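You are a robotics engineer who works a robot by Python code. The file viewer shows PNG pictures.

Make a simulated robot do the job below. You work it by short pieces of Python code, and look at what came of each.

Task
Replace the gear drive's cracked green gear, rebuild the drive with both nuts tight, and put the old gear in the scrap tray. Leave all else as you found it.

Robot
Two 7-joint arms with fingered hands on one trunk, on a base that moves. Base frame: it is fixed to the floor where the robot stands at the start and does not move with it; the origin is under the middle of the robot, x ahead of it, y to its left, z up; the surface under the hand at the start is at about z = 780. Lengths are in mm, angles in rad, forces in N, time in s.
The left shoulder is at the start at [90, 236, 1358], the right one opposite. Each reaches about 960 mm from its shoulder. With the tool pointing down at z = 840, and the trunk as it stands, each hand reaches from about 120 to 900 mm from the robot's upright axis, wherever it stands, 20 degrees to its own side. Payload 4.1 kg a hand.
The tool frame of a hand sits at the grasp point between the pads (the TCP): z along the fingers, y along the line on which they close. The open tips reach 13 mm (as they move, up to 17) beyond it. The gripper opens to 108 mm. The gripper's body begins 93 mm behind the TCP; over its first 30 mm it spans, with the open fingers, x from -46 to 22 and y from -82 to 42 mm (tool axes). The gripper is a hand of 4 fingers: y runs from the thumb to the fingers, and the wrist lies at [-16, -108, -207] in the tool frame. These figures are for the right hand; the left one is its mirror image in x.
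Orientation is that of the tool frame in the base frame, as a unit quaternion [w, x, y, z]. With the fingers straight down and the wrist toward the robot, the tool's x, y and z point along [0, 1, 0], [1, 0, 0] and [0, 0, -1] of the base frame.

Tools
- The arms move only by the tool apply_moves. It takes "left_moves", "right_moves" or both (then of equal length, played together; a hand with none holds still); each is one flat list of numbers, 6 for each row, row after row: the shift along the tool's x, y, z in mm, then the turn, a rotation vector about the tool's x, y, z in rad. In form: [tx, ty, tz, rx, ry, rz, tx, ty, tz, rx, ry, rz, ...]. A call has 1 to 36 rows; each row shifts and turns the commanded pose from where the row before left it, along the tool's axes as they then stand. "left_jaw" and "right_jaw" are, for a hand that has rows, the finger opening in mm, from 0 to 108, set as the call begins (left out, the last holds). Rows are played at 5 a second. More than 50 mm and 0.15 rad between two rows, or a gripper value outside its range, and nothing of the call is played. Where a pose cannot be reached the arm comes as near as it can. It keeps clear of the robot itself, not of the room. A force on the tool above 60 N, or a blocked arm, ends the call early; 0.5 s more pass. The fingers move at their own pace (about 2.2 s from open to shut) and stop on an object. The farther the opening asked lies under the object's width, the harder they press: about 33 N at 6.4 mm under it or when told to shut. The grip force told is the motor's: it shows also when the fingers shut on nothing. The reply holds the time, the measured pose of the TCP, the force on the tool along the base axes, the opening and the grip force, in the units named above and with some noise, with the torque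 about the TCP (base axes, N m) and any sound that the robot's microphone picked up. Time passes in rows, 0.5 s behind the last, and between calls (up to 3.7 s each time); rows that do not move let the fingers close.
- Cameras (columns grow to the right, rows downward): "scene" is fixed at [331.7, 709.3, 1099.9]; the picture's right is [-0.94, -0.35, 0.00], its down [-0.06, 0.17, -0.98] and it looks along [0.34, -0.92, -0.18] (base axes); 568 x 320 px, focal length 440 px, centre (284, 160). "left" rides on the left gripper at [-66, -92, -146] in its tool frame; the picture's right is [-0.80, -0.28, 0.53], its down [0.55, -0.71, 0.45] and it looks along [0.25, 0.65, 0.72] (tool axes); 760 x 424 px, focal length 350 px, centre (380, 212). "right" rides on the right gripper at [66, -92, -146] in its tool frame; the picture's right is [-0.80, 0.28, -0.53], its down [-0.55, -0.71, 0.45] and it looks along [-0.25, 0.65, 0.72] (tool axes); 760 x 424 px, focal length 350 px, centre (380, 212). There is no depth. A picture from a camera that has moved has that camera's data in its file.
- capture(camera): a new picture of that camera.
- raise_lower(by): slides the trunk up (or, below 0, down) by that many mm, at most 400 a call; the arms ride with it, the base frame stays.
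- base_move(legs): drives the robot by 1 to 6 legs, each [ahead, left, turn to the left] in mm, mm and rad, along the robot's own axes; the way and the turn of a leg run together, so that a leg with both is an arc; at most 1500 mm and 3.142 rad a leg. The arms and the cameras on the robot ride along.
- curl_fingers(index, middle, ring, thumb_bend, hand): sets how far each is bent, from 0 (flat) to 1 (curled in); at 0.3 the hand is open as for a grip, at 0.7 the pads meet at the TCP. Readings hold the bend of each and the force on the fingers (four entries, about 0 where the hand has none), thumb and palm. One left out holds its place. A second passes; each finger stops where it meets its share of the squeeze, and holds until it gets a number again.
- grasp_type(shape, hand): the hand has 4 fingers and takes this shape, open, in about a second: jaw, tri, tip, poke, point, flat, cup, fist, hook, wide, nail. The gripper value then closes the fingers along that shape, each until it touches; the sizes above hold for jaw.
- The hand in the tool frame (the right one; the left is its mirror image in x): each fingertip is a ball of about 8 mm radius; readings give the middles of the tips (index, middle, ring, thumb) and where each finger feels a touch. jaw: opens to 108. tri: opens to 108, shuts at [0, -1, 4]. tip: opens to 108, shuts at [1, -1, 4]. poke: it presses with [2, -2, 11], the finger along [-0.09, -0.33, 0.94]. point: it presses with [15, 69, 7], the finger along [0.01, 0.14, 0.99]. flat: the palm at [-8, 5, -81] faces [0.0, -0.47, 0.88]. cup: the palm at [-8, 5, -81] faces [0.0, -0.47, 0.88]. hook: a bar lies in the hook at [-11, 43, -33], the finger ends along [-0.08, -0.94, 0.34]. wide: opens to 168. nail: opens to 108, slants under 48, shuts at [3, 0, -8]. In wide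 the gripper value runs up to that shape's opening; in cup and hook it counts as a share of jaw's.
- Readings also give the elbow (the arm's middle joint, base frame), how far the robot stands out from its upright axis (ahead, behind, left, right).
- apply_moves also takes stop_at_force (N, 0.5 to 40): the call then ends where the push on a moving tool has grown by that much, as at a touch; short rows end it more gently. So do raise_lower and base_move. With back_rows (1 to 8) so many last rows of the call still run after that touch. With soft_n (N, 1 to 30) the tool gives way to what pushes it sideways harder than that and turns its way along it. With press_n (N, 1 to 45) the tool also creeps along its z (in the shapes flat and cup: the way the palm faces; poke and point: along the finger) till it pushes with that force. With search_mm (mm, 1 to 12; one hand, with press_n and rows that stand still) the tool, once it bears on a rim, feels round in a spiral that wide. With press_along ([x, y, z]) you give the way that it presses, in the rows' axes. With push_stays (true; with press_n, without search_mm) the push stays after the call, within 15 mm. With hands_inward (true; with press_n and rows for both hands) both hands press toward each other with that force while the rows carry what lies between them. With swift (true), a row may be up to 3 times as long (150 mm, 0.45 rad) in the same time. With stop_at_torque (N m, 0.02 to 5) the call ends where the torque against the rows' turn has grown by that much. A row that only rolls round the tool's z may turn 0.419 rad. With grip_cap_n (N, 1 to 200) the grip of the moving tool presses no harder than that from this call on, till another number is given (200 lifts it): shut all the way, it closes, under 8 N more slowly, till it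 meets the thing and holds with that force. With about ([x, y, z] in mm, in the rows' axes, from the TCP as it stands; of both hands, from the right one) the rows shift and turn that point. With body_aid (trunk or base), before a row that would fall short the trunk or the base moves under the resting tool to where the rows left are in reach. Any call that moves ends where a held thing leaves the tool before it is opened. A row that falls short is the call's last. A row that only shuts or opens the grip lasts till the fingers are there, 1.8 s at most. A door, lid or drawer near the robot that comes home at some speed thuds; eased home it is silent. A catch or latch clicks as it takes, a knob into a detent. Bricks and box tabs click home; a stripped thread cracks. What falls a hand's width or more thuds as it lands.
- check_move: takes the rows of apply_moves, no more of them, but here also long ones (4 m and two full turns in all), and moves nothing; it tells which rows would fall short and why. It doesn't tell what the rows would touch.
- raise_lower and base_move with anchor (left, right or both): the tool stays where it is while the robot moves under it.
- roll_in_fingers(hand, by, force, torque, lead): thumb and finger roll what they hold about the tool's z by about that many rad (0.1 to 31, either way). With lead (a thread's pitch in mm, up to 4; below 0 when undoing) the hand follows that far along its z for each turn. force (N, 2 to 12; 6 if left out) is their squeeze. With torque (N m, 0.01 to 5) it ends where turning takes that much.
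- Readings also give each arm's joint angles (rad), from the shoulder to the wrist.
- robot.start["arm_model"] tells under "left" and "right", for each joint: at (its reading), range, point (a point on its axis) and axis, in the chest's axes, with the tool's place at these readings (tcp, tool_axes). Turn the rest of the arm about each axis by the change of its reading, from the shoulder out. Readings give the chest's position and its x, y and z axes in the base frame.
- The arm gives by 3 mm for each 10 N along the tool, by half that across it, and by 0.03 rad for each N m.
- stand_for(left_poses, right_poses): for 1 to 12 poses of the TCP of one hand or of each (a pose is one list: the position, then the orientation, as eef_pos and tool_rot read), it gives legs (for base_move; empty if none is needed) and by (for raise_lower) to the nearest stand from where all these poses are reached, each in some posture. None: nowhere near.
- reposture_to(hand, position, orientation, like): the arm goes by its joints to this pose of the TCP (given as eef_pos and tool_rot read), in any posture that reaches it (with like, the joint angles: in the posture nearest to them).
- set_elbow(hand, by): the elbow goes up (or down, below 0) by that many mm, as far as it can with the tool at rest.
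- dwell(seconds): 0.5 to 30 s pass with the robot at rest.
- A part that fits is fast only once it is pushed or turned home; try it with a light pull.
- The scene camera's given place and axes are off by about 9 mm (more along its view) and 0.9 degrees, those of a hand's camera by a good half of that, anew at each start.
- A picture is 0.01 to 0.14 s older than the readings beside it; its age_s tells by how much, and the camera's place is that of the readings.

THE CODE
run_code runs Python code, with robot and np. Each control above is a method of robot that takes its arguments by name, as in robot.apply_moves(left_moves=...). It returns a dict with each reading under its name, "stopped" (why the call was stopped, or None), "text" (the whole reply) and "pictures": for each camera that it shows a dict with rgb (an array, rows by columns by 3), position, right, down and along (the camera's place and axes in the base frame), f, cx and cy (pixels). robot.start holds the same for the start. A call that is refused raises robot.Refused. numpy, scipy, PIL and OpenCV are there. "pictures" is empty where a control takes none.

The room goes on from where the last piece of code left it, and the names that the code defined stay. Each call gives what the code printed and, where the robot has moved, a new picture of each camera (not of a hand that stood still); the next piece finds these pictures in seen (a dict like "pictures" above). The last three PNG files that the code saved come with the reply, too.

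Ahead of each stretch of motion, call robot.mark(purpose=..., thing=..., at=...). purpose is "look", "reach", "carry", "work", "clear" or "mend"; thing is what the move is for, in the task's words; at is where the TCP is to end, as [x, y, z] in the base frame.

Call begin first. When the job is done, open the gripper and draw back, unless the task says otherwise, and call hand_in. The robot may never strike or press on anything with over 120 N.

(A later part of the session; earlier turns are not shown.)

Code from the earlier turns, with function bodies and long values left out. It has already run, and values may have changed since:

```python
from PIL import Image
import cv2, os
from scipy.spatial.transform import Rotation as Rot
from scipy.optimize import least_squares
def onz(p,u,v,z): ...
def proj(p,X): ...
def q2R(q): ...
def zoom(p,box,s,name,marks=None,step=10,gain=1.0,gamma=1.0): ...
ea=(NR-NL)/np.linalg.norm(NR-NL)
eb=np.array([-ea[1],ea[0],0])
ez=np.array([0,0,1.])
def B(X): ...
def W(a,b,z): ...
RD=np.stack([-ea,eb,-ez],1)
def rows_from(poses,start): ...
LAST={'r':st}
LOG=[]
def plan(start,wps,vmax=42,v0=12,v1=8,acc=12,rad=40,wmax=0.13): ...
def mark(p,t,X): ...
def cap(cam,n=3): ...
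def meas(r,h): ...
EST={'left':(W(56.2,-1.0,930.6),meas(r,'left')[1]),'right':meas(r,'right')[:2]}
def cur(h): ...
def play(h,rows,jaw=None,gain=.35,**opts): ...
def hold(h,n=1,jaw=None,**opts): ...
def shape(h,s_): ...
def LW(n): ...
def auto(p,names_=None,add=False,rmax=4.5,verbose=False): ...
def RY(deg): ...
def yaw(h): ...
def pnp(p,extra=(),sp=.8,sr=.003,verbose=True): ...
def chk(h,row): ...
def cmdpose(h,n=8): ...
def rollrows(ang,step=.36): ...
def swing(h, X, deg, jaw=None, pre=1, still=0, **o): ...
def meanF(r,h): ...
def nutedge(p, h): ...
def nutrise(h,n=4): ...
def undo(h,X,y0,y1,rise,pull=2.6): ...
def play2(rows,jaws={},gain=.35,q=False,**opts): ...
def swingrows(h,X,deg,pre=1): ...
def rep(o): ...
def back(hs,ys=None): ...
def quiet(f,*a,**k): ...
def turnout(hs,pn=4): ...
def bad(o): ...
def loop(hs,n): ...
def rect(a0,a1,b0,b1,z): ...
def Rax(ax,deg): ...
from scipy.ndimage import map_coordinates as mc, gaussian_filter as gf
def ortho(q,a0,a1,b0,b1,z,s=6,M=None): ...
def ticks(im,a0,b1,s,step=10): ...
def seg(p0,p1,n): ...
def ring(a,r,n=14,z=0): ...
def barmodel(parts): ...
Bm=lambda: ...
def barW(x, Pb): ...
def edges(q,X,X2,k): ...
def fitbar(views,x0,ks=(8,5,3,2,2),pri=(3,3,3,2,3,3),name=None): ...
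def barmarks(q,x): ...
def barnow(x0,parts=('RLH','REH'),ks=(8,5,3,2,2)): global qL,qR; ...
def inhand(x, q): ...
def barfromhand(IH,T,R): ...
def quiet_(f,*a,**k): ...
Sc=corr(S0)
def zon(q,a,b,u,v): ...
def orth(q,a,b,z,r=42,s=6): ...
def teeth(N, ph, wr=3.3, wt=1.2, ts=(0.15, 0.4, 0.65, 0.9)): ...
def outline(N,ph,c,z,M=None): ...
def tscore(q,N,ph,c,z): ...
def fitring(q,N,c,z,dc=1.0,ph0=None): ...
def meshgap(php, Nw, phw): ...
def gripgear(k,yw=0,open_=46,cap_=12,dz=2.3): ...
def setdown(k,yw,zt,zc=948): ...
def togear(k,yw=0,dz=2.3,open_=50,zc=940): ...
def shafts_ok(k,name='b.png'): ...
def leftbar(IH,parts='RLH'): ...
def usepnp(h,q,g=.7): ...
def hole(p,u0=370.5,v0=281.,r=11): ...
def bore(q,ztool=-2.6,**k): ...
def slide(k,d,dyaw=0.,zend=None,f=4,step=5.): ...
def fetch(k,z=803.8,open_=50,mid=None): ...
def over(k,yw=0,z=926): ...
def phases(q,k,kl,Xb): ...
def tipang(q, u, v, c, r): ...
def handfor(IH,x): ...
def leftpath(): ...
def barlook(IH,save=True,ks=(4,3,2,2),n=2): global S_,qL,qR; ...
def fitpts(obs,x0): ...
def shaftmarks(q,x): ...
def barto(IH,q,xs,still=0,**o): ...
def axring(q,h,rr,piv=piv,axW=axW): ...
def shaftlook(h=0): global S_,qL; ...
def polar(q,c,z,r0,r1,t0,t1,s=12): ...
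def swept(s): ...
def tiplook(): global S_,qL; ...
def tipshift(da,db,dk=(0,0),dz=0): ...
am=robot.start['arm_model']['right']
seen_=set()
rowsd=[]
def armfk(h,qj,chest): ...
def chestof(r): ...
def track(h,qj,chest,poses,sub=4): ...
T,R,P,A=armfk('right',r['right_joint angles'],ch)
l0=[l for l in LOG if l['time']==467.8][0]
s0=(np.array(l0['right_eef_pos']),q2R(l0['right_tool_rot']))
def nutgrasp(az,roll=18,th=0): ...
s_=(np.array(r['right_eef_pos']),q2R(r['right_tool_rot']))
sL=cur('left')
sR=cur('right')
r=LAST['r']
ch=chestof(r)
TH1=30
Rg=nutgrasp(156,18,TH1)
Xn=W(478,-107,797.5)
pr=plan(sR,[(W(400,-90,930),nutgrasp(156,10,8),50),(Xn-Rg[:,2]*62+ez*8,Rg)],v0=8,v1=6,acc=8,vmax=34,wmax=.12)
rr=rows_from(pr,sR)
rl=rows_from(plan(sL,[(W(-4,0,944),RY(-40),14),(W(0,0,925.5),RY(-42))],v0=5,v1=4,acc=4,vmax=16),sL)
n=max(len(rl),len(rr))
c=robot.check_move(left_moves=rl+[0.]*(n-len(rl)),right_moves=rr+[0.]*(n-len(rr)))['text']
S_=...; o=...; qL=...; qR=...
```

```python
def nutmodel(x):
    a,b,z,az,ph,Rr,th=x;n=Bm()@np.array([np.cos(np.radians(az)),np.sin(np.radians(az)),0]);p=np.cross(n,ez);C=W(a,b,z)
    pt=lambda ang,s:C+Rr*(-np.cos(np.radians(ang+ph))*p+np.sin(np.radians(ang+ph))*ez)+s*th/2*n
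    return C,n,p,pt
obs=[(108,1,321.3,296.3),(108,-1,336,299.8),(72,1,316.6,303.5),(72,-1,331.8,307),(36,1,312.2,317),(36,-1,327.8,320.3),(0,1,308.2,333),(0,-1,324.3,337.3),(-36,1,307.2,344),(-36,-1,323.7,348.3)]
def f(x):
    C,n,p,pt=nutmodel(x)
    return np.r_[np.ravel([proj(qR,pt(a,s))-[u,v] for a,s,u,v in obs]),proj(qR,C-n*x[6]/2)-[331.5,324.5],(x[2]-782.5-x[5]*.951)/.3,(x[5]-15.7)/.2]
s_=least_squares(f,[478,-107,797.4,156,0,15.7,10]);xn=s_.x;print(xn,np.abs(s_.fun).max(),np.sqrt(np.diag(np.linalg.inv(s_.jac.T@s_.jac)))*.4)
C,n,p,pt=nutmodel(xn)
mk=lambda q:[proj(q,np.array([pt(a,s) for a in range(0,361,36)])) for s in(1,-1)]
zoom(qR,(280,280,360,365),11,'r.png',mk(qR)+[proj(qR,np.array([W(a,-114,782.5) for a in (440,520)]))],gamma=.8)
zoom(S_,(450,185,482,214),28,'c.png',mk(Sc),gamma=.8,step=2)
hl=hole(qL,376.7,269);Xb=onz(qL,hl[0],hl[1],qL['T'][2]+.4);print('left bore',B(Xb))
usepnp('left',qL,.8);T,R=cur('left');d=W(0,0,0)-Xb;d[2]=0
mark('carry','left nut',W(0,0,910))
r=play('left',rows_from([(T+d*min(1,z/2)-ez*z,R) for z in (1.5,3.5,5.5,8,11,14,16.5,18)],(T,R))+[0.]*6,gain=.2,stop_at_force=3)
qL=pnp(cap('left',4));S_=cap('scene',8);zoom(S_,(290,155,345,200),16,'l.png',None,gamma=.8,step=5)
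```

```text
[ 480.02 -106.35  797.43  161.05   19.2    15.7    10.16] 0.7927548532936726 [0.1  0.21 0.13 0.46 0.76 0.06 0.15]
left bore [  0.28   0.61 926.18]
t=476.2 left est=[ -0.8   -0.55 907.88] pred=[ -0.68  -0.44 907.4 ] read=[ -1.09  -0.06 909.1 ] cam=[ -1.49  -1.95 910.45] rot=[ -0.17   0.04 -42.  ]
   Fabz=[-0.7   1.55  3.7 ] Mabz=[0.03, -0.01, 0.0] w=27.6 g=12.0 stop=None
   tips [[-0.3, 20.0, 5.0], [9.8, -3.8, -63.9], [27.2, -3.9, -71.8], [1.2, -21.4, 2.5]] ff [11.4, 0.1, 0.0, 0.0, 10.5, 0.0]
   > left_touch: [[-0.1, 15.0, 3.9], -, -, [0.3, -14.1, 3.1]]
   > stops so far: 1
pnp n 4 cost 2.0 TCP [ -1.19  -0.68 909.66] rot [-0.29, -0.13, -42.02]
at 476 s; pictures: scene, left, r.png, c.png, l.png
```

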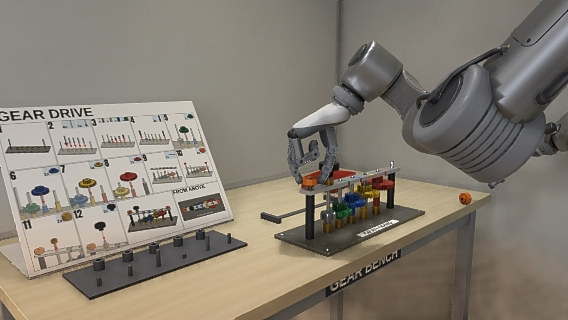

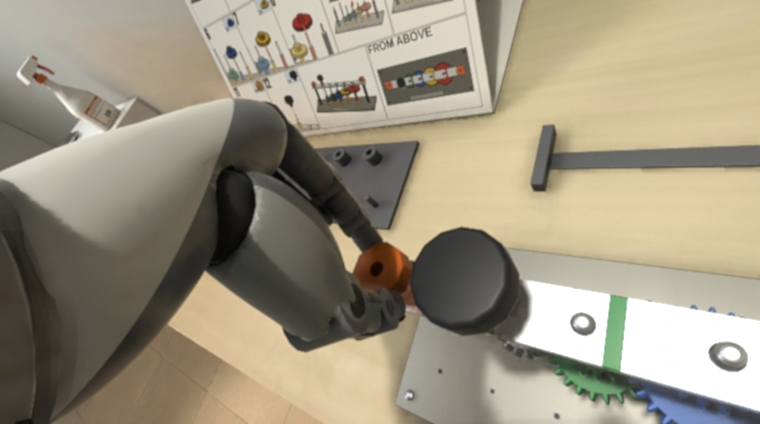

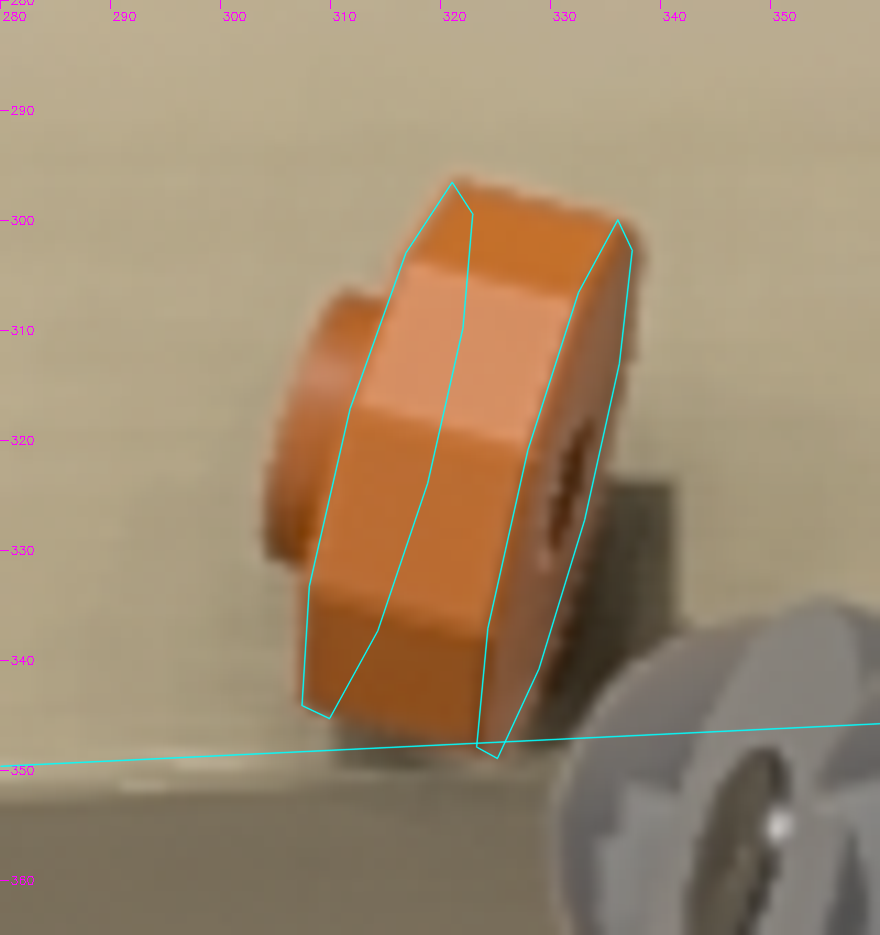

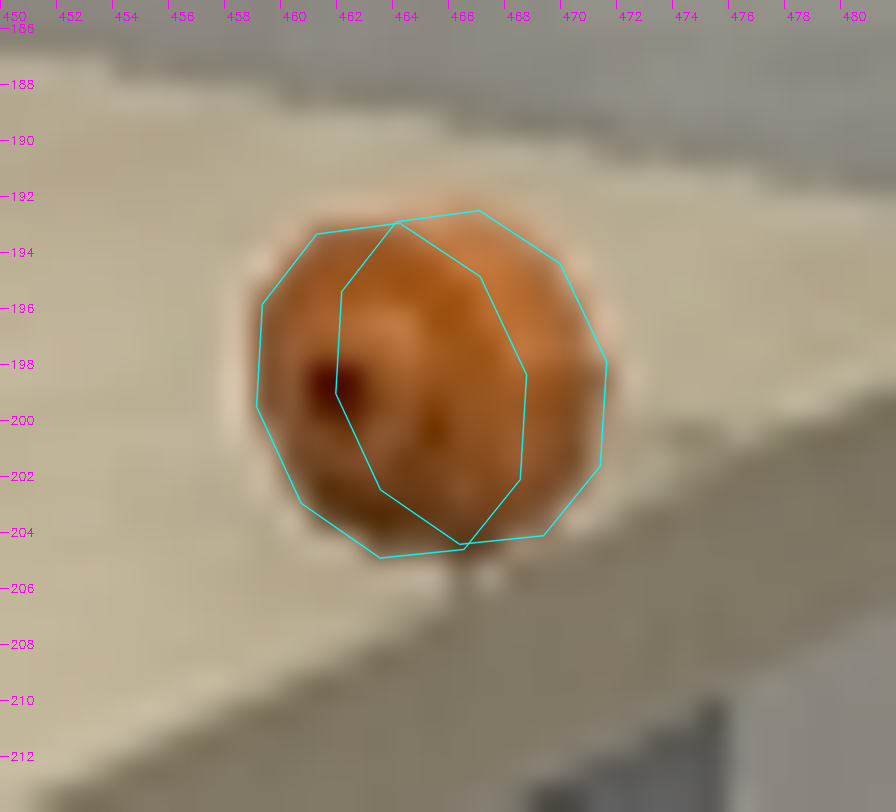

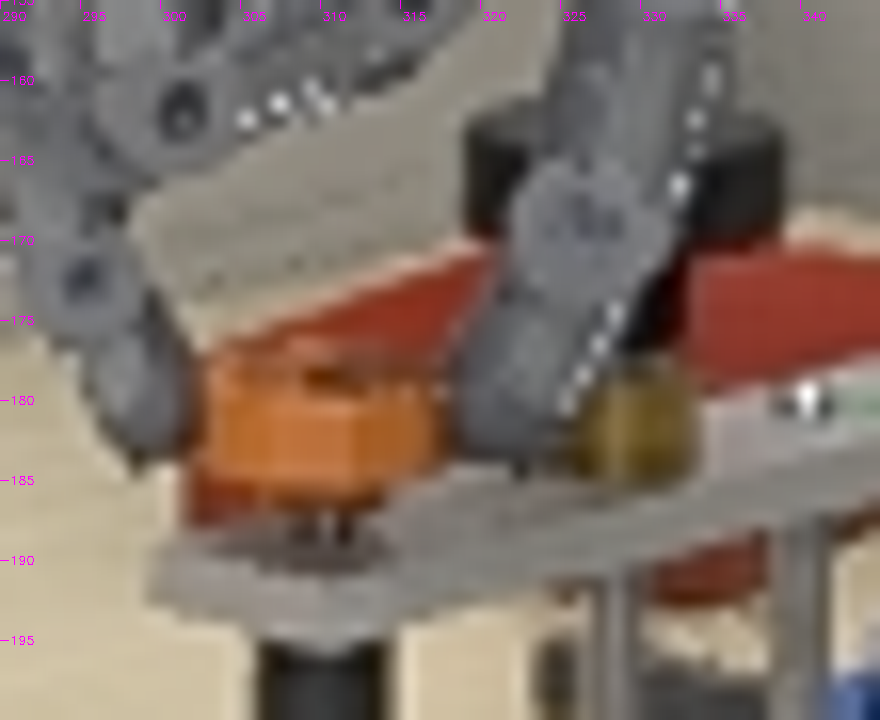

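```python
qL=pnp(cap('left',12));hl=hole(qL,376.7,269);zt=qL['T'][2]+.4;Cb=onz(qL,hl[0],hl[1],zt);print(B(Cb),qL['R'].T@(Cb-qL['T']))
def nutphase(q,C,zt,Rn=15.7):
    im=gf(q['rgb'].astype(float),(.6,.6,0));best=[]
    for ph in np.arange(0,36,.5):
        t=np.radians(ph+36*np.arange(11));P=np.stack([np.cos(t),np.sin(t)],1)*Rn;sc=[]
        for k in range(10):
            nrm=(P[k]+P[k+1]);nrm/=np.linalg.norm(nrm)
            for f_ in (.08,.2,.5,.8,.92):
                X=P[k]*(1-f_)+P[k+1]*f_
                uv=np.array([proj(q,C+(X+nrm*d)[0]*ea+(X+nrm*d)[1]*eb) for d in(-.45,.45)])-.5
                c=np.stack([mc(im[...,j],[uv[:,1],uv[:,0]],order=1) for j in range(3)],-1)
                sc.append(min(np.linalg.norm(c[0]-c[1]),60))
        best.append(np.mean(sc))
    return np.arange(0,36,.5)[int(np.argmax(best))],np.round(best[::6],1)
print(nutphase(qL,Cb,zt),yaw('left'))
im=ortho(qL,B(Cb)[0]-22,B(Cb)[0]+22,B(Cb)[1]-22,B(Cb)[1]+22,zt,s=20).copy()
for t in range(0,360,10):
    d=np.array([np.cos(np.radians(t)),-np.sin(np.radians(t))]);cv2.line(im,tuple((440+d*340).astype(int)),tuple((440+d*360).astype(int)),(0,255,255),1);cv2.putText(im,str(t),tuple((428+d*385).astype(int)+[0,16]),0,.4,(0,255,255),1)
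Image.fromarray(im).save('l.png')
for l in LOG:
    if 250<l['time']<263 or l['time']>466:print(l['time'],l['right_fingertips'][0],l['right_fingertips'][3],l.get('right_touch'),l['right_finger forces'],l['right_bend'])
```

```text
pnp n 4 cost 2.0 TCP [ -1.2   -0.68 909.66] rot [-0.29, -0.13, -42.02]
[ -0.77  -0.14 910.06] [-0.68  0.12 -0.4 ]
(np.float64(5.0), array([27.7, 28.4, 29.1, 28.9, 28.9, 28.6, 28. , 27.3, 26.9, 26.3, 26.2, 26.5])) -42.02385327564014
250.9 [-0.3, 28.4, 5.2] [-1.6, -30.3, 3.5] None [0.0, 0.0, 0.0, 0.1, 0.1, 0.1] [0.53, 0.93, 0.95, 0.55]
257.8 [-0.5, 20.6, 4.8] [-1.1, -21.2, 2.9] [[0.1, 15.0, 4.2], None, None, [0.2, -14.8, 3.0]] [9.7, 0.0, 0.0, 0.1, 9.5, 0.0] [0.61, 1.0, 1.0, 0.6]
260.5 [-0.5, 20.6, 4.8] [-1.1, -21.2, 2.9] [[-0.4, 15.0, 3.7], None, None, [0.2, -15.1, 3.0]] [9.4, 0.0, 0.0, 0.1, 9.6, 0.0] [0.61, 1.0, 1.0, 0.6]
262.2 [-0.5, 20.6, 4.8] [-0.3, -20.9, 2.4] [[-0.8, 14.7, 3.3], None, None, [0.1, -15.0, 1.8]] [9.9, 0.0, 0.0, 0.1, 10.0, 0.1] [0.61, 1.0, 1.0, 0.59]
466.7 [0.1, 31.2, 4.4] [-3.1, -32.0, 3.1] None [0.0, 0.0, 0.0, 0.0, 0.0, 0.1] [0.52, 0.93, 0.95, 0.52]
466.7 [0.1, 31.2, 4.4] [-3.1, -32.0, 3.1] None [0.0, 0.0, 0.0, 0.0, 0.0, 0.1] [0.52, 0.93, 0.95, 0.52]
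467.8 [0.4, 19.7, 3.9] [-0.7, -21.9, 2.5] [[0.0, 14.3, 3.7], None, None, [-0.8, -15.8, 3.0]] [6.9, 0.0, 0.1, 0.0, 7.0, 0.1] [0.61, 0.94, 0.96, 0.6]
467.8 [0.4, 19.7, 3.9] [-0.7, -21.9, 2.5] [[0.0, 14.3, 3.7], None, None, [-0.8, -15.8, 3.0]] [6.9, 0.0, 0.1, 0.0, 7.0, 0.1] [0.61, 0.94, 0.96, 0.6]
470.1 [1.1, 11.1, 3.7] [-0.6, -12.8, 1.9] None [0.1, 0.0, 0.0, 0.1, 0.1, 0.1] [0.68, 0.94, 0.96, 0.64]
470.1 [1.1, 11.1, 3.7] [-0.6, -12.8, 1.9] None [0.1, 0.0, 0.0, 0.1, 0.1, 0.1] [0.68, 0.94, 0.96, 0.64]
473.9 [0.1, 35.3, 4.3] [-3.5, -36.5, 3.0] None [0.1, 0.1, 0.0, 0.1, 0.0, 0.0] [0.49, 0.93, 0.95, 0.5]
473.9 [0.1, 35.3, 4.3] [-3.5, -36.5, 3.0] None [0.1, 0.1, 0.0, 0.1, 0.0, 0.0] [0.49, 0.93, 0.95, 0.5]
476.2 [0.1, 35.3, 4.3] [-3.5, -36.5, 3.0] None [0.1, 0.0, 0.0, 0.0, 0.0, 0.1] [0.49, 0.93, 0.95, 0.5]
at 476 s; pictures: l.png
```

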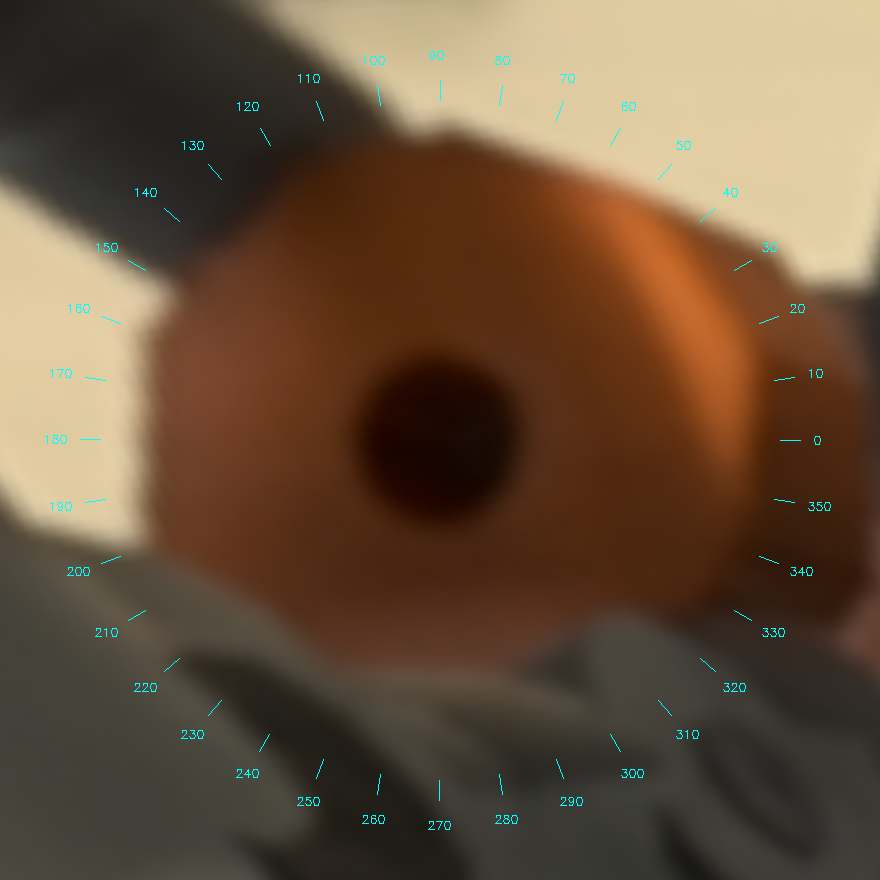

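```python
qR=pnp(cap('right',6));usepnp('right',qR,1.)
Rg=nutgrasp(161,17,TH1);Cn=W(480.0,-106.3,797.7);Xg=Cn-Rg[:,2]*3.4+Rg[:,1]*.4
sR=cur('right');pr=plan(sR,[(Xg-Rg[:,2]*26,Rg,12),(Xg,Rg)],v0=7,v1=3,acc=4,vmax=14)
o=track('right',LAST['r']['right_joint angles'],chestof(LAST['r']),pr);print([x[1].round() for x in o],o[-1])
mark('mend','right nut',Xg)
r=play('right',rows_from(pr,sR),jaw=46)
qR=pnp(cap('right',6));S_=cap('scene',10)
zoom(qR,(310,215,440,365),7,'r.png',mk(qR)+[proj(qR,qR['T']+qR['R']@np.array([0,y,3.4])) for y in(-15,0,15)],gamma=.8)
zoom(S_,(440,170,500,220),16,'c.png',mk(Sc),gamma=.8,step=5)
```

```text
pnp n 1 cost 1.6 TCP [ 499.04 -134.02  855.64] rot [-23.81, 25.99, 18.26]
[array([ 536., -637., 1092.]), array([ 542., -628., 1090.]), array([ 549., -617., 1086.]), array([ 549., -608., 1080.]), array([ 544., -604., 1073.]), array([ 540., -600., 1069.]), array([ 539., -599., 1067.])] (array([-0.76,  0.31,  0.07,  1.82, -0.29, -0.07,  1.29]), array([ 538.68, -599.  , 1066.81]), array([ 542.55, -290.69,  932.67]), np.float64(3.113442275577916e-13))
t=478.1 right est=[ 481.89 -107.2   800.93] pred=[ 481.45 -107.31  800.63] read=[ 481.86 -106.93  801.3 ] cam=[ 483.57 -107.08  801.65] rot=[-21.28  26.33  14.06]
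   Fabz=[-0.72 -0.11  0.4 ] Mabz=[-0.02, -0.03, -0.03] w=46.9 g=0.0 stop=None
   tips [[-0.8, 31.3, 4.3], [-8.4, -4.2, -51.4], [-26.8, -8.0, -59.1], [-2.9, -30.8, 2.1]] ff [0.1, 0.0, 0.0, 0.0, 0.1, 0.1]
   > stops so far: 1
pnp n 1 cost 1.1 TCP [ 482.35 -107.22  802.04] rot [-21.25, 26.46, 13.97]
at 478 s; pictures: scene, right, r.png, c.png
```

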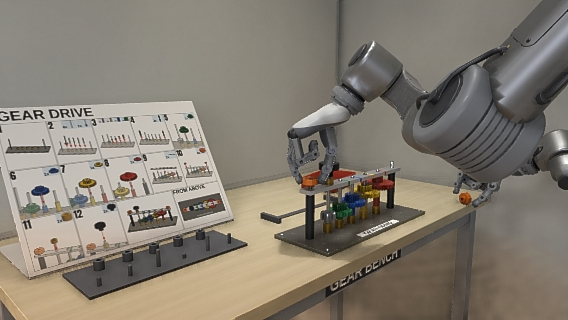

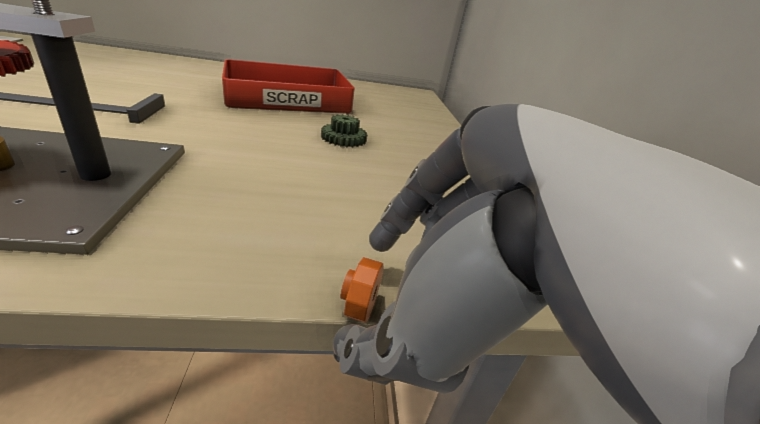

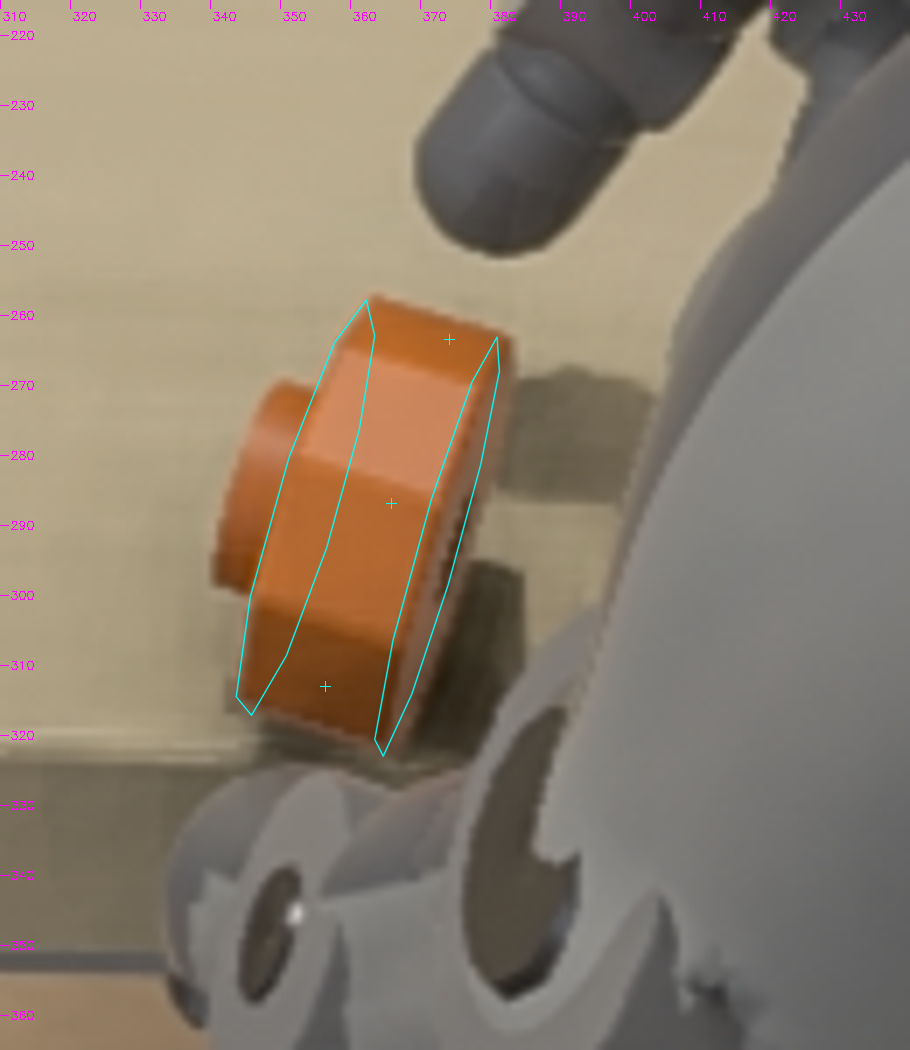

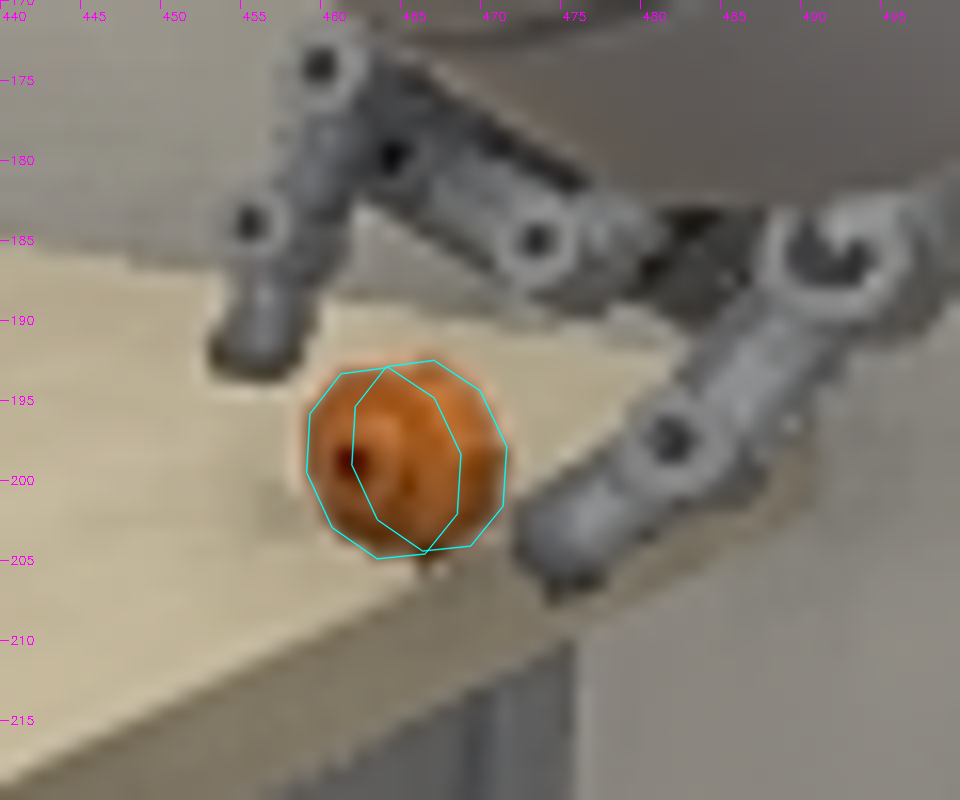

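```python
obs=[(108,1,363.3,257),(108,-1,382.5,263),(72,1,358.3,263.5),(72,-1,378.5,269.3),(36,1,352.3,279.5),(36,-1,372.7,286),(0,1,346.3,299.8),(0,-1,367,306.5),(-36,1,344,314.5),(-36,-1,364.5,321)]
def f(x):
    C,n,p,pt=nutmodel(x)
    return np.r_[np.ravel([proj(qR,pt(a,s))-[u,v] for a,s,u,v in obs]),(x[2]-797.8)/.5,(x[5]-15.7)/.2]
s_=least_squares(f,xn);xn2=s_.x;print(xn2,np.abs(s_.fun).max())
Cn=W(*xn2[:3]);print('nut in tool',qR['R'].T@(Cn-qR['T']))
dt=qR['R'].T@(Cn-qR['T'])-np.array([-.2,-.4,3.3]);print(dt)
r=play('right',list(dt)+[0,0,0]+[0.]*18,jaw=15,gain=0,grip_cap_n=9)
qR=pnp(cap('right',6));S_=cap('scene',10)
zoom(qR,(310,215,440,365),7,'r.png',mk(qR)+[proj(qR,qR['T']+qR['R']@np.array([0,y,3.4])) for y in(-15,0,15)],gamma=.8)
zoom(S_,(440,170,500,220),16,'c.png',mk(Sc),gamma=.8,step=5)
```

```text
[ 480.42 -106.65  797.85  160.55   19.52   15.77   10.41] 0.4442557179023652
nut in tool [-0.23 -1.31  4.45]
[-0.03 -0.91  1.15]
t=479.4 right est=[ 481.19 -107.56  799.69] pred=[ 481.19 -107.56  799.69] read=[ 481.09 -107.39  799.9 ] cam=[ 480.44 -108.74  799.41] rot=[-21.26  26.32  14.05]
   Fabz=[-0.24  0.77  0.4 ] Mabz=[-0.0, -0.01, 0.03] w=28.1 g=8.8 stop=None
   tips [[1.6, 19.7, 3.6], [-8.8, -4.5, -55.3], [-26.9, -6.8, -64.1], [-0.7, -21.2, 2.0]] ff [7.7, 0.0, 0.0, 0.1, 7.8, 0.1]
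   > right_touch: [[1.3, 14.9, 2.9], -, -, [-0.3, -15.8, 2.9]]
   > stops so far: 1
pnp n 1 cost 1.2 TCP [ 480.67 -107.89  800.35] rot [-21.41, 26.35, 14.14]
at 479 s; pictures: scene, right, r.png, c.png
```

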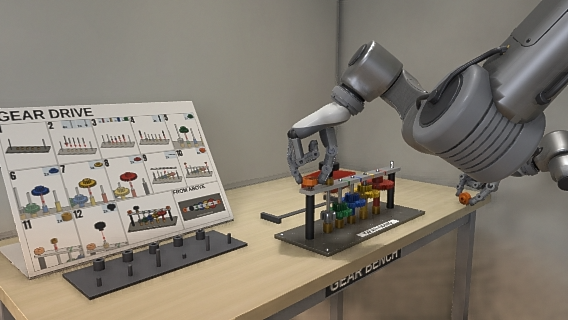

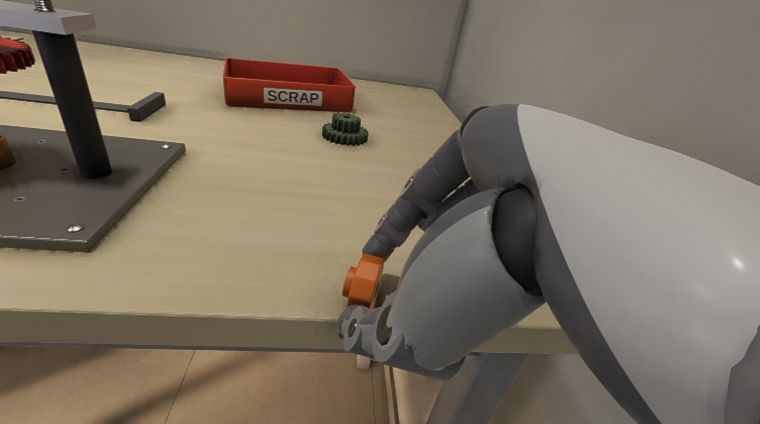

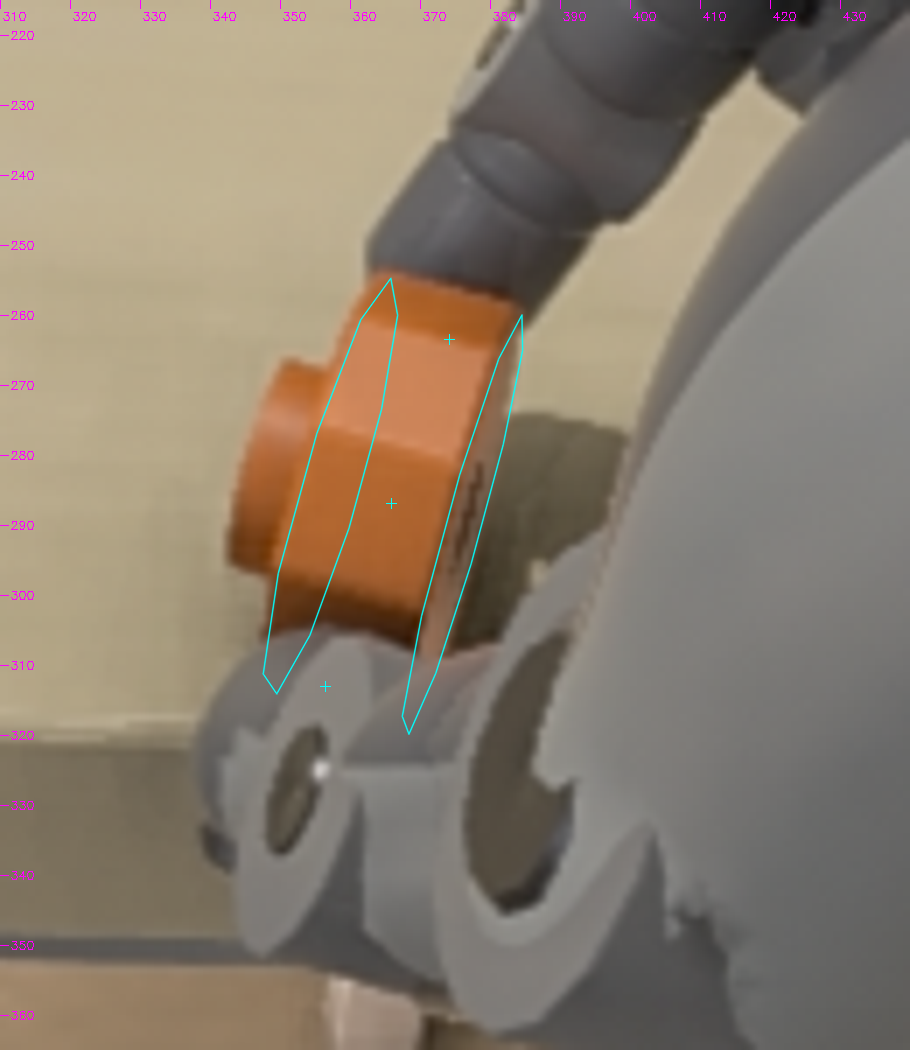

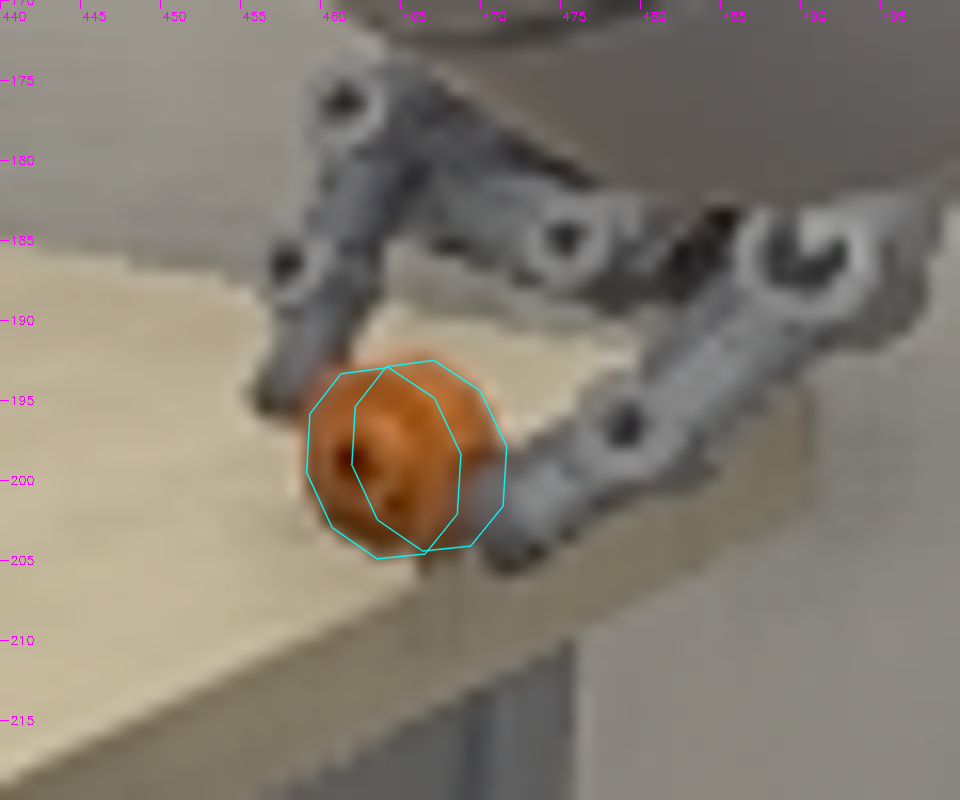

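```python
usepnp('right',qR,.6);sR=cur('right');r=LAST['r']
def nutpose(a,b,z,az,roll,th):
    Rg=nutgrasp(az,roll,th);return W(a,b,z)-Rg[:,2]*3.2+Rg[:,1]*.3,Rg
w1=[(*nutpose(480,-101,802.5,161,16,30),4),nutpose(468,-48,802.5,166,5,22)]
p1=plan(sR,w1,v0=4,v1=8,acc=4,vmax=16)
for az2,th2 in((180,-52),(195,-52),(195,-60),(210,-55)):
    p2=plan(p1[-1],[(*nutpose(462,-38,802.5,(166+az2)/2+5,0,-15),10),(*nutpose(458,-36,800,az2,0,th2),3),nutpose(458,-36,795.5,az2,0,th2)],v0=10,v1=4,acc=10,vmax=30,wmax=.14)
    o=track('right',r['right_joint angles'],chestof(r),p1+p2);print(az2,th2,len(p1),len(p2),max(x[1][0] for x in o).round(),o[-1])
    print('   ',robot.check_move(right_moves=rows_from(p1+p2,sR))['text'].split('\n')[0])
mark('mend','right nut',nutpose(458,-36,793.5,195,0,-52)[0])
r=play('right',rows_from(p1,sR),gain=.2)
qR=pnp(cap('right',6))
zoom(qR,(310,215,440,365),7,'r.png',[proj(qR,qR['T']+qR['R']@np.array([0,y,3.4])) for y in(-15,0,15)],gamma=.8)
```

```text
180 -52 7 13 648.0 (array([-0.11,  0.7 , -0.75,  1.73, -0.51, -1.67,  0.96]), array([ 564.05, -326.26, 1040.  ]), array([ 302.35, -143.89,  937.61]), np.float64(4.2915840113384717e-13))
    every row is in reach
195 -52 7 13 656.0 (array([-0.2 ,  0.77, -0.76,  1.78, -0.63, -1.44,  0.9 ]), array([ 597.2 , -348.56, 1060.56]), array([ 335.57, -180.5 ,  937.61]), np.float64(1.3923737144427707e-13))
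    every row is in reach
195 -60 7 14 656.0 (array([-0.16,  0.73, -0.81,  1.7 , -0.71, -1.53,  0.87]), array([ 580.78, -341.71, 1048.6 ]), array([ 317.93, -185.22,  914.57]), np.float64(3.314512409159136e-13))
    every row is in reach
210 -55 7 14 667.0 (array([-0.29,  0.83, -0.75,  1.77, -0.8 , -1.21,  0.87]), array([ 622.54, -369.13, 1080.59]), array([ 370.89, -210.87,  929.27]), np.float64(4.856703836433968e-13))
    every row is in reach
t=481.6 right est=[473.73 -66.16 804.03] pred=[469.17 -48.25 805.48] read=[475.16 -70.11 804.8 ] cam=[474.58 -71.16 803.26] rot=[-12.7   23.75  13.64]
   Fabz=[ 0.3  -0.41  0.3 ] Mabz=[-0.03, 0.02, 0.02] w=27.7 g=8.9 stop=stopped in row 7 (right hand): the arm was blocked (forearm on something outside); the commanded pose is now the measured one
   tips [[-0.1, 19.9, 3.8], [-8.9, -1.3, -63.6], [-28.4, -4.8, -71.2], [-0.7, -21.2, 2.0]] ff [7.7, 0.0, 0.0, 0.0, 7.7, 0.1]
   > right_touch: [[1.0, 15.2, 4.1], -, -, [-0.8, -14.8, 2.4]]
   > the right forearm leant on something, up to 39 N
   > stops so far: 2
   > stopped in row 7 (right hand): the arm was blocked (forearm on something outside); the commanded pose is now the measured one
pnp n 0 cost 0.0 TCP [474.58 -71.16 803.26] rot [-12.69, 23.7, 13.64]
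at 482 s; pictures: scene, right, r.png
```

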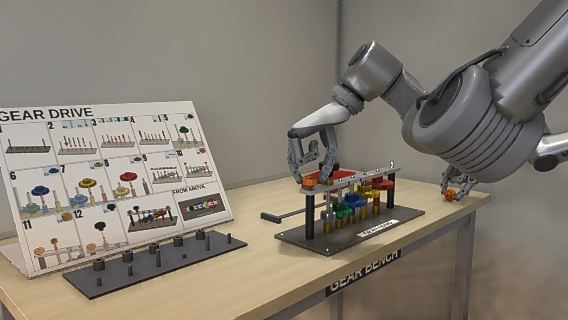

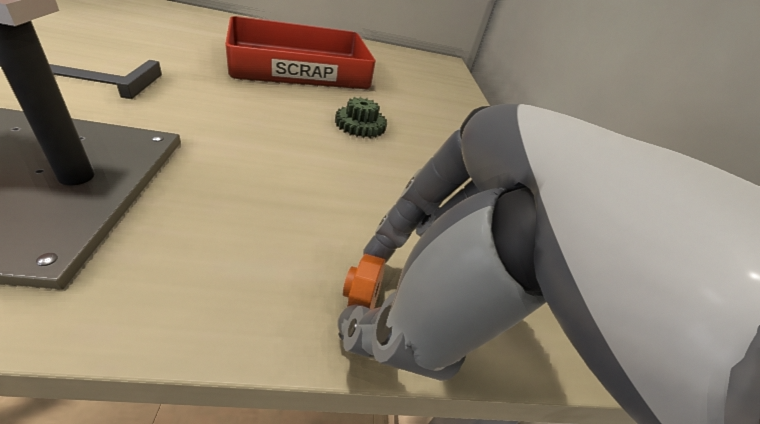

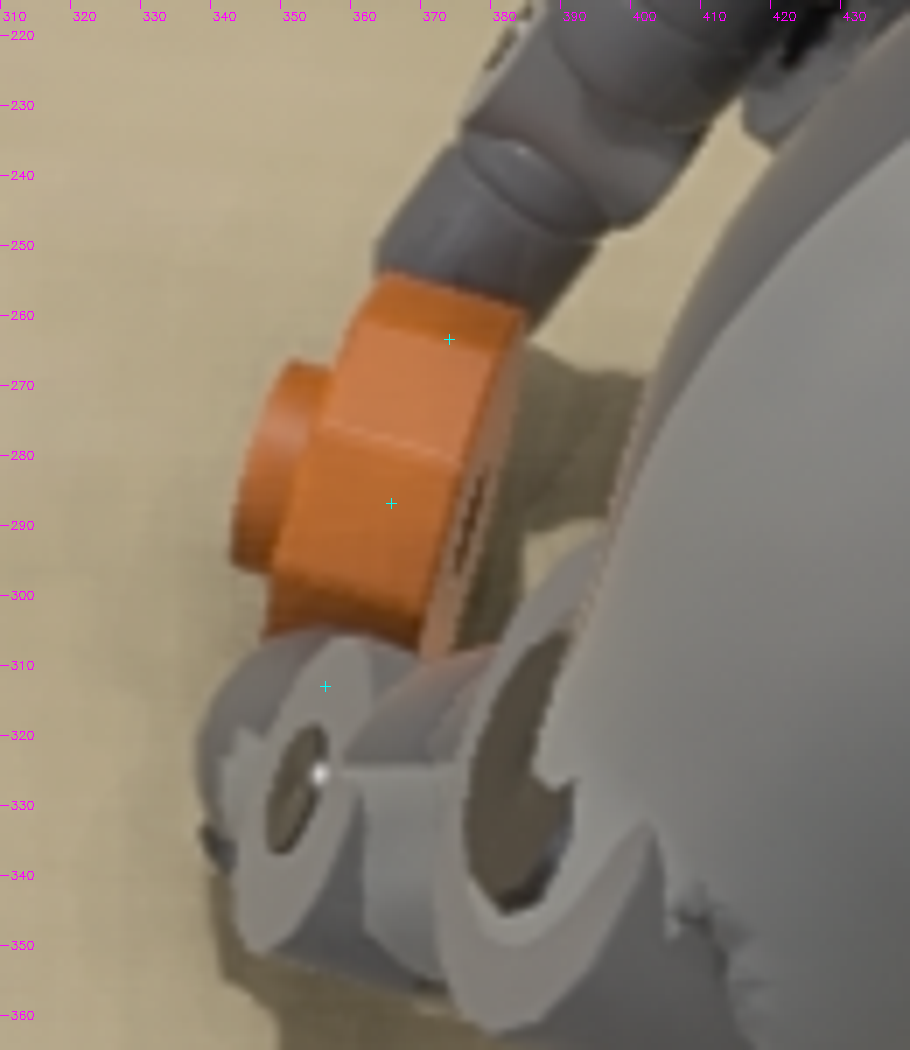

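```python
r=LAST['r'];ch=chestof(r);qj=np.array(r['right_joint angles']);print(B(r['right_elbow']),qj)
Tm,Rm,_,_=meas(r,'right');EST['right']=(Tm,Rm)
T,R,P,A=armfk('right',qj,ch);print([B(p).round() for p in P])
def nullmove(h,qj,ch,dz):
    qj=np.array(qj,float);T0,R0,P,A=armfk(h,qj,ch);z0=P[3][2];rg=np.array(robot.start['arm_model'][h]['range'])
    for it in range(400):
        T,R,P,A=armfk(h,qj,ch)
        if (P[3][2]-z0-dz)*np.sign(dz)>=0:break
        Jm=np.array([np.r_[np.cross(a,T-p)/300,a] for p,a in zip(P,A)]).T;v=np.linalg.svd(Jm)[2][-1]
        ve=sum(v[j]*np.cross(A[j],P[3]-P[j]) for j in range(3))
        if abs(ve[2])<8:break
        q2=qj+v*np.sign(ve[2]*dz)*.01+np.linalg.pinv(Jm)@np.r_[(T0-T)/300,Rot.from_matrix(R0@R.T).as_rotvec()]
        if (q2<rg[:,0]+.07).any() or (q2>rg[:,1]-.07).any():break
        qj=q2
    return qj,B(armfk(h,qj,ch)[2][3])
sR=cur('right')
for dz in (-30,-50,-70,-90):
    q2,el=nullmove('right',qj,ch,dz);print(dz,q2,el)
    for az2,th2 in((165,-52),(180,-52),(195,-52)):
        p2=plan(sR,[(*nutpose(455,-42,802.5,(163+az2)/2,3,-8),15),(*nutpose(450,-36,800,az2,0,th2),3),nutpose(450,-36,795.5,az2,0,th2)],v0=8,v1=4,acc=10,vmax=30,wmax=.14)
        o=track('right',q2,ch,p2);print('   ',az2,th2,len(p2),[int(x[1][0]) for x in o],o[-1][0])
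```

```text
[ 594.37 -545.08 1080.7 ] [-0.69  0.52 -0.02  1.91 -0.1  -0.35  1.27]
[array([ 281., -437., 1346.]), array([ 353., -419., 1351.]), array([ 427., -465., 1276.]), array([ 595., -545., 1081.]), array([ 574., -459., 1016.]), array([ 536., -234.,  966.]), array([ 529., -191.,  932.])]
-30 [-0.66  0.35  0.12  1.98  0.25 -0.46  0.77] [ 544.97 -562.42 1050.57]
    165 -52 13 [539, 527, 511, 497, 484, 472, 462, 453, 445, 437, 431, 427, 426] [-0.13  0.22 -0.22  1.56 -0.86 -1.57  0.64]
    180 -52 13 [541, 534, 525, 518, 511, 503, 494, 487, 480, 474, 470, 467, 467] [-0.24  0.29 -0.29  1.67 -0.86 -1.38  0.58]
    195 -52 14 [544, 542, 540, 539, 539, 538, 531, 524, 518, 514, 510, 508, 507, 506] [-0.35  0.37 -0.32  1.74 -0.87 -1.15  0.52]
-50 [-0.63  0.23  0.23  2.01  0.41 -0.56  0.51] [ 505.63 -566.63 1030.55]
    165 -52 13 [497, 481, 460, 440, 424, 411, 400, 392, 386, 380, 377, 375, 375] [-0.13  0.06 -0.03  1.54 -1.01 -1.42  0.53]
    180 -52 13 [500, 489, 475, 463, 453, 442, 433, 425, 419, 415, 413, 412, 412] [-0.26  0.12 -0.11  1.65 -0.99 -1.23  0.45]
    195 -52 14 [503, 498, 492, 488, 484, 481, 472, 464, 458, 453, 450, 449, 449, 448] [-0.37  0.18 -0.14  1.73 -0.96 -0.99  0.37]
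-70 [-0.57  0.1   0.37  2.04  0.54 -0.68  0.28] [ 459.52 -563.14 1010.63]
    165 -52 13 [451, 434, 410, 388, 369, 354, 342, 334, 328, 325, 324, 324, 324] [-0.11 -0.09  0.15  1.53 -1.15 -1.27  0.45]
    180 -52 13 [453, 442, 426, 411, 398, 386, 374, 365, 358, 355, 354, 355, 355] [-0.24 -0.05  0.07  1.64 -1.1  -1.07  0.35]
    195 -52 14 [456, 451, 443, 436, 430, 426, 416, 406, 398, 391, 386, 384, 384, 384] [-0.36 -0.02  0.04  1.72 -1.03 -0.83  0.21]
-90 [-0.47 -0.05  0.55  2.06  0.62 -0.83  0.04] [ 401.12 -546.51  990.72]
    165 -52 13 [394, 378, 355, 332, 312, 294, 281, 271, 265, 264, 265, 267, 268] [-0.05 -0.25  0.37  1.52 -1.3  -1.1   0.39]
    180 -52 13 [396, 385, 369, 353, 338, 324, 310, 298, 289, 284, 284, 285, 286] [-0.19 -0.24  0.3   1.63 -1.23 -0.87  0.24]
    195 -52 14 [399, 394, 386, 378, 370, 363, 352, 341, 331, 321, 311, 305, 302, 302] [-0.3  -0.24  0.28  1.72 -1.07 -0.63  0.01]
at 482 s; pictures: none, as the robot has not moved
```

```python
def elbowok(poses,lim=572):
    r=LAST['r'];o=track('right',r['right_joint angles'],chestof(r),poses);m=max(x[1][0] for x in o)
    print('elbow max a',round(m),'end',o[-1][1].round(),'wrist',o[-1][2].round(),o[-1][0]);assert m<lim,'elbow too near the wall';return o
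mark('mend','right nut',nutpose(450,-36,793.5,180,0,-52)[0])
r=robot.set_elbow(hand='right',by=-50);LAST['r']=r;print(r['stopped'],B(r['right_elbow']),r['right_width'],[l for l in r['text'].split('\n') if 'leant' in l or 'heard' in l or 'elbow' in l])
Tm,Rm,_,_=meas(r,'right');EST['right']=(Tm,Rm);print(B(Tm));sR=cur('right')
p2=plan(sR,[(*nutpose(455,-42,803,172,3,-8),15),(*nutpose(450,-36,801,180,0,-52),3),nutpose(450,-36,798,180,0,-52)],v0=8,v1=5,acc=10,vmax=30,wmax=.13)
elbowok(p2)
c=robot.check_move(right_moves=rows_from(p2,sR))['text'].split('\n')[0];print(c)
if r['right_width']>22 and c.startswith('every'):
    r=play('right',rows_from(p2,sR));print('elbow',B(r['right_elbow']))
qR=pnp(cap('right',6));S_=cap('scene',10)
zoom(qR,(310,215,440,365),7,'r.png',[proj(qR,qR['T']+qR['R']@np.array([0,y,3.4])) for y in(-15,0,15)],gamma=.8)
zoom(S_,(405,165,465,215),16,'c.png',[proj(Sc,W(450,-36,782.5))],gamma=.8,step=5)
```

```text
None [ 516.81 -564.11 1037.6 ] 27.7 ['left_elbow: [315.7, 185.7, 1048.3]', 'right_elbow: [-146.2, -328.0, 1037.6]']
[474.01 -70.77 803.86]
elbow max a 514 end [ 430. -446.  974.] wrist [ 294. -144.  940.] [-0.26  0.17 -0.16  1.66 -0.95 -1.28  0.49]
every row is in reach
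t=486.2 right est=[447.83 -35.34 800.27] pred=[447.48 -35.7  799.97] read=[447.54 -34.87 800.3 ] cam=[449.44 -34.45 801.35] rot=[  0.12 -52.14   0.29]
   Fabz=[ 0.62 -0.16  0.1 ] Mabz=[0.01, -0.0, -0.01] w=27.7 g=8.7 stop=None
   tips [[-0.1, 19.9, 3.8], [-8.9, -1.3, -63.6], [-28.4, -4.8, -71.2], [-0.7, -21.2, 2.0]] ff [7.5, 0.1, 0.0, 0.0, 7.4, 0.0]
   > right_touch: [[0.7, 14.4, 3.5], -, -, [-1.1, -14.4, 3.2]]
   > stops so far: 2
elbow [ 448.53 -438.5   975.9 ]
pnp n 0 cost 0.0 TCP [449.44 -34.45 801.35] rot [0.09, -52.15, 0.36]
at 486 s; pictures: scene, right, r.png, c.png
```

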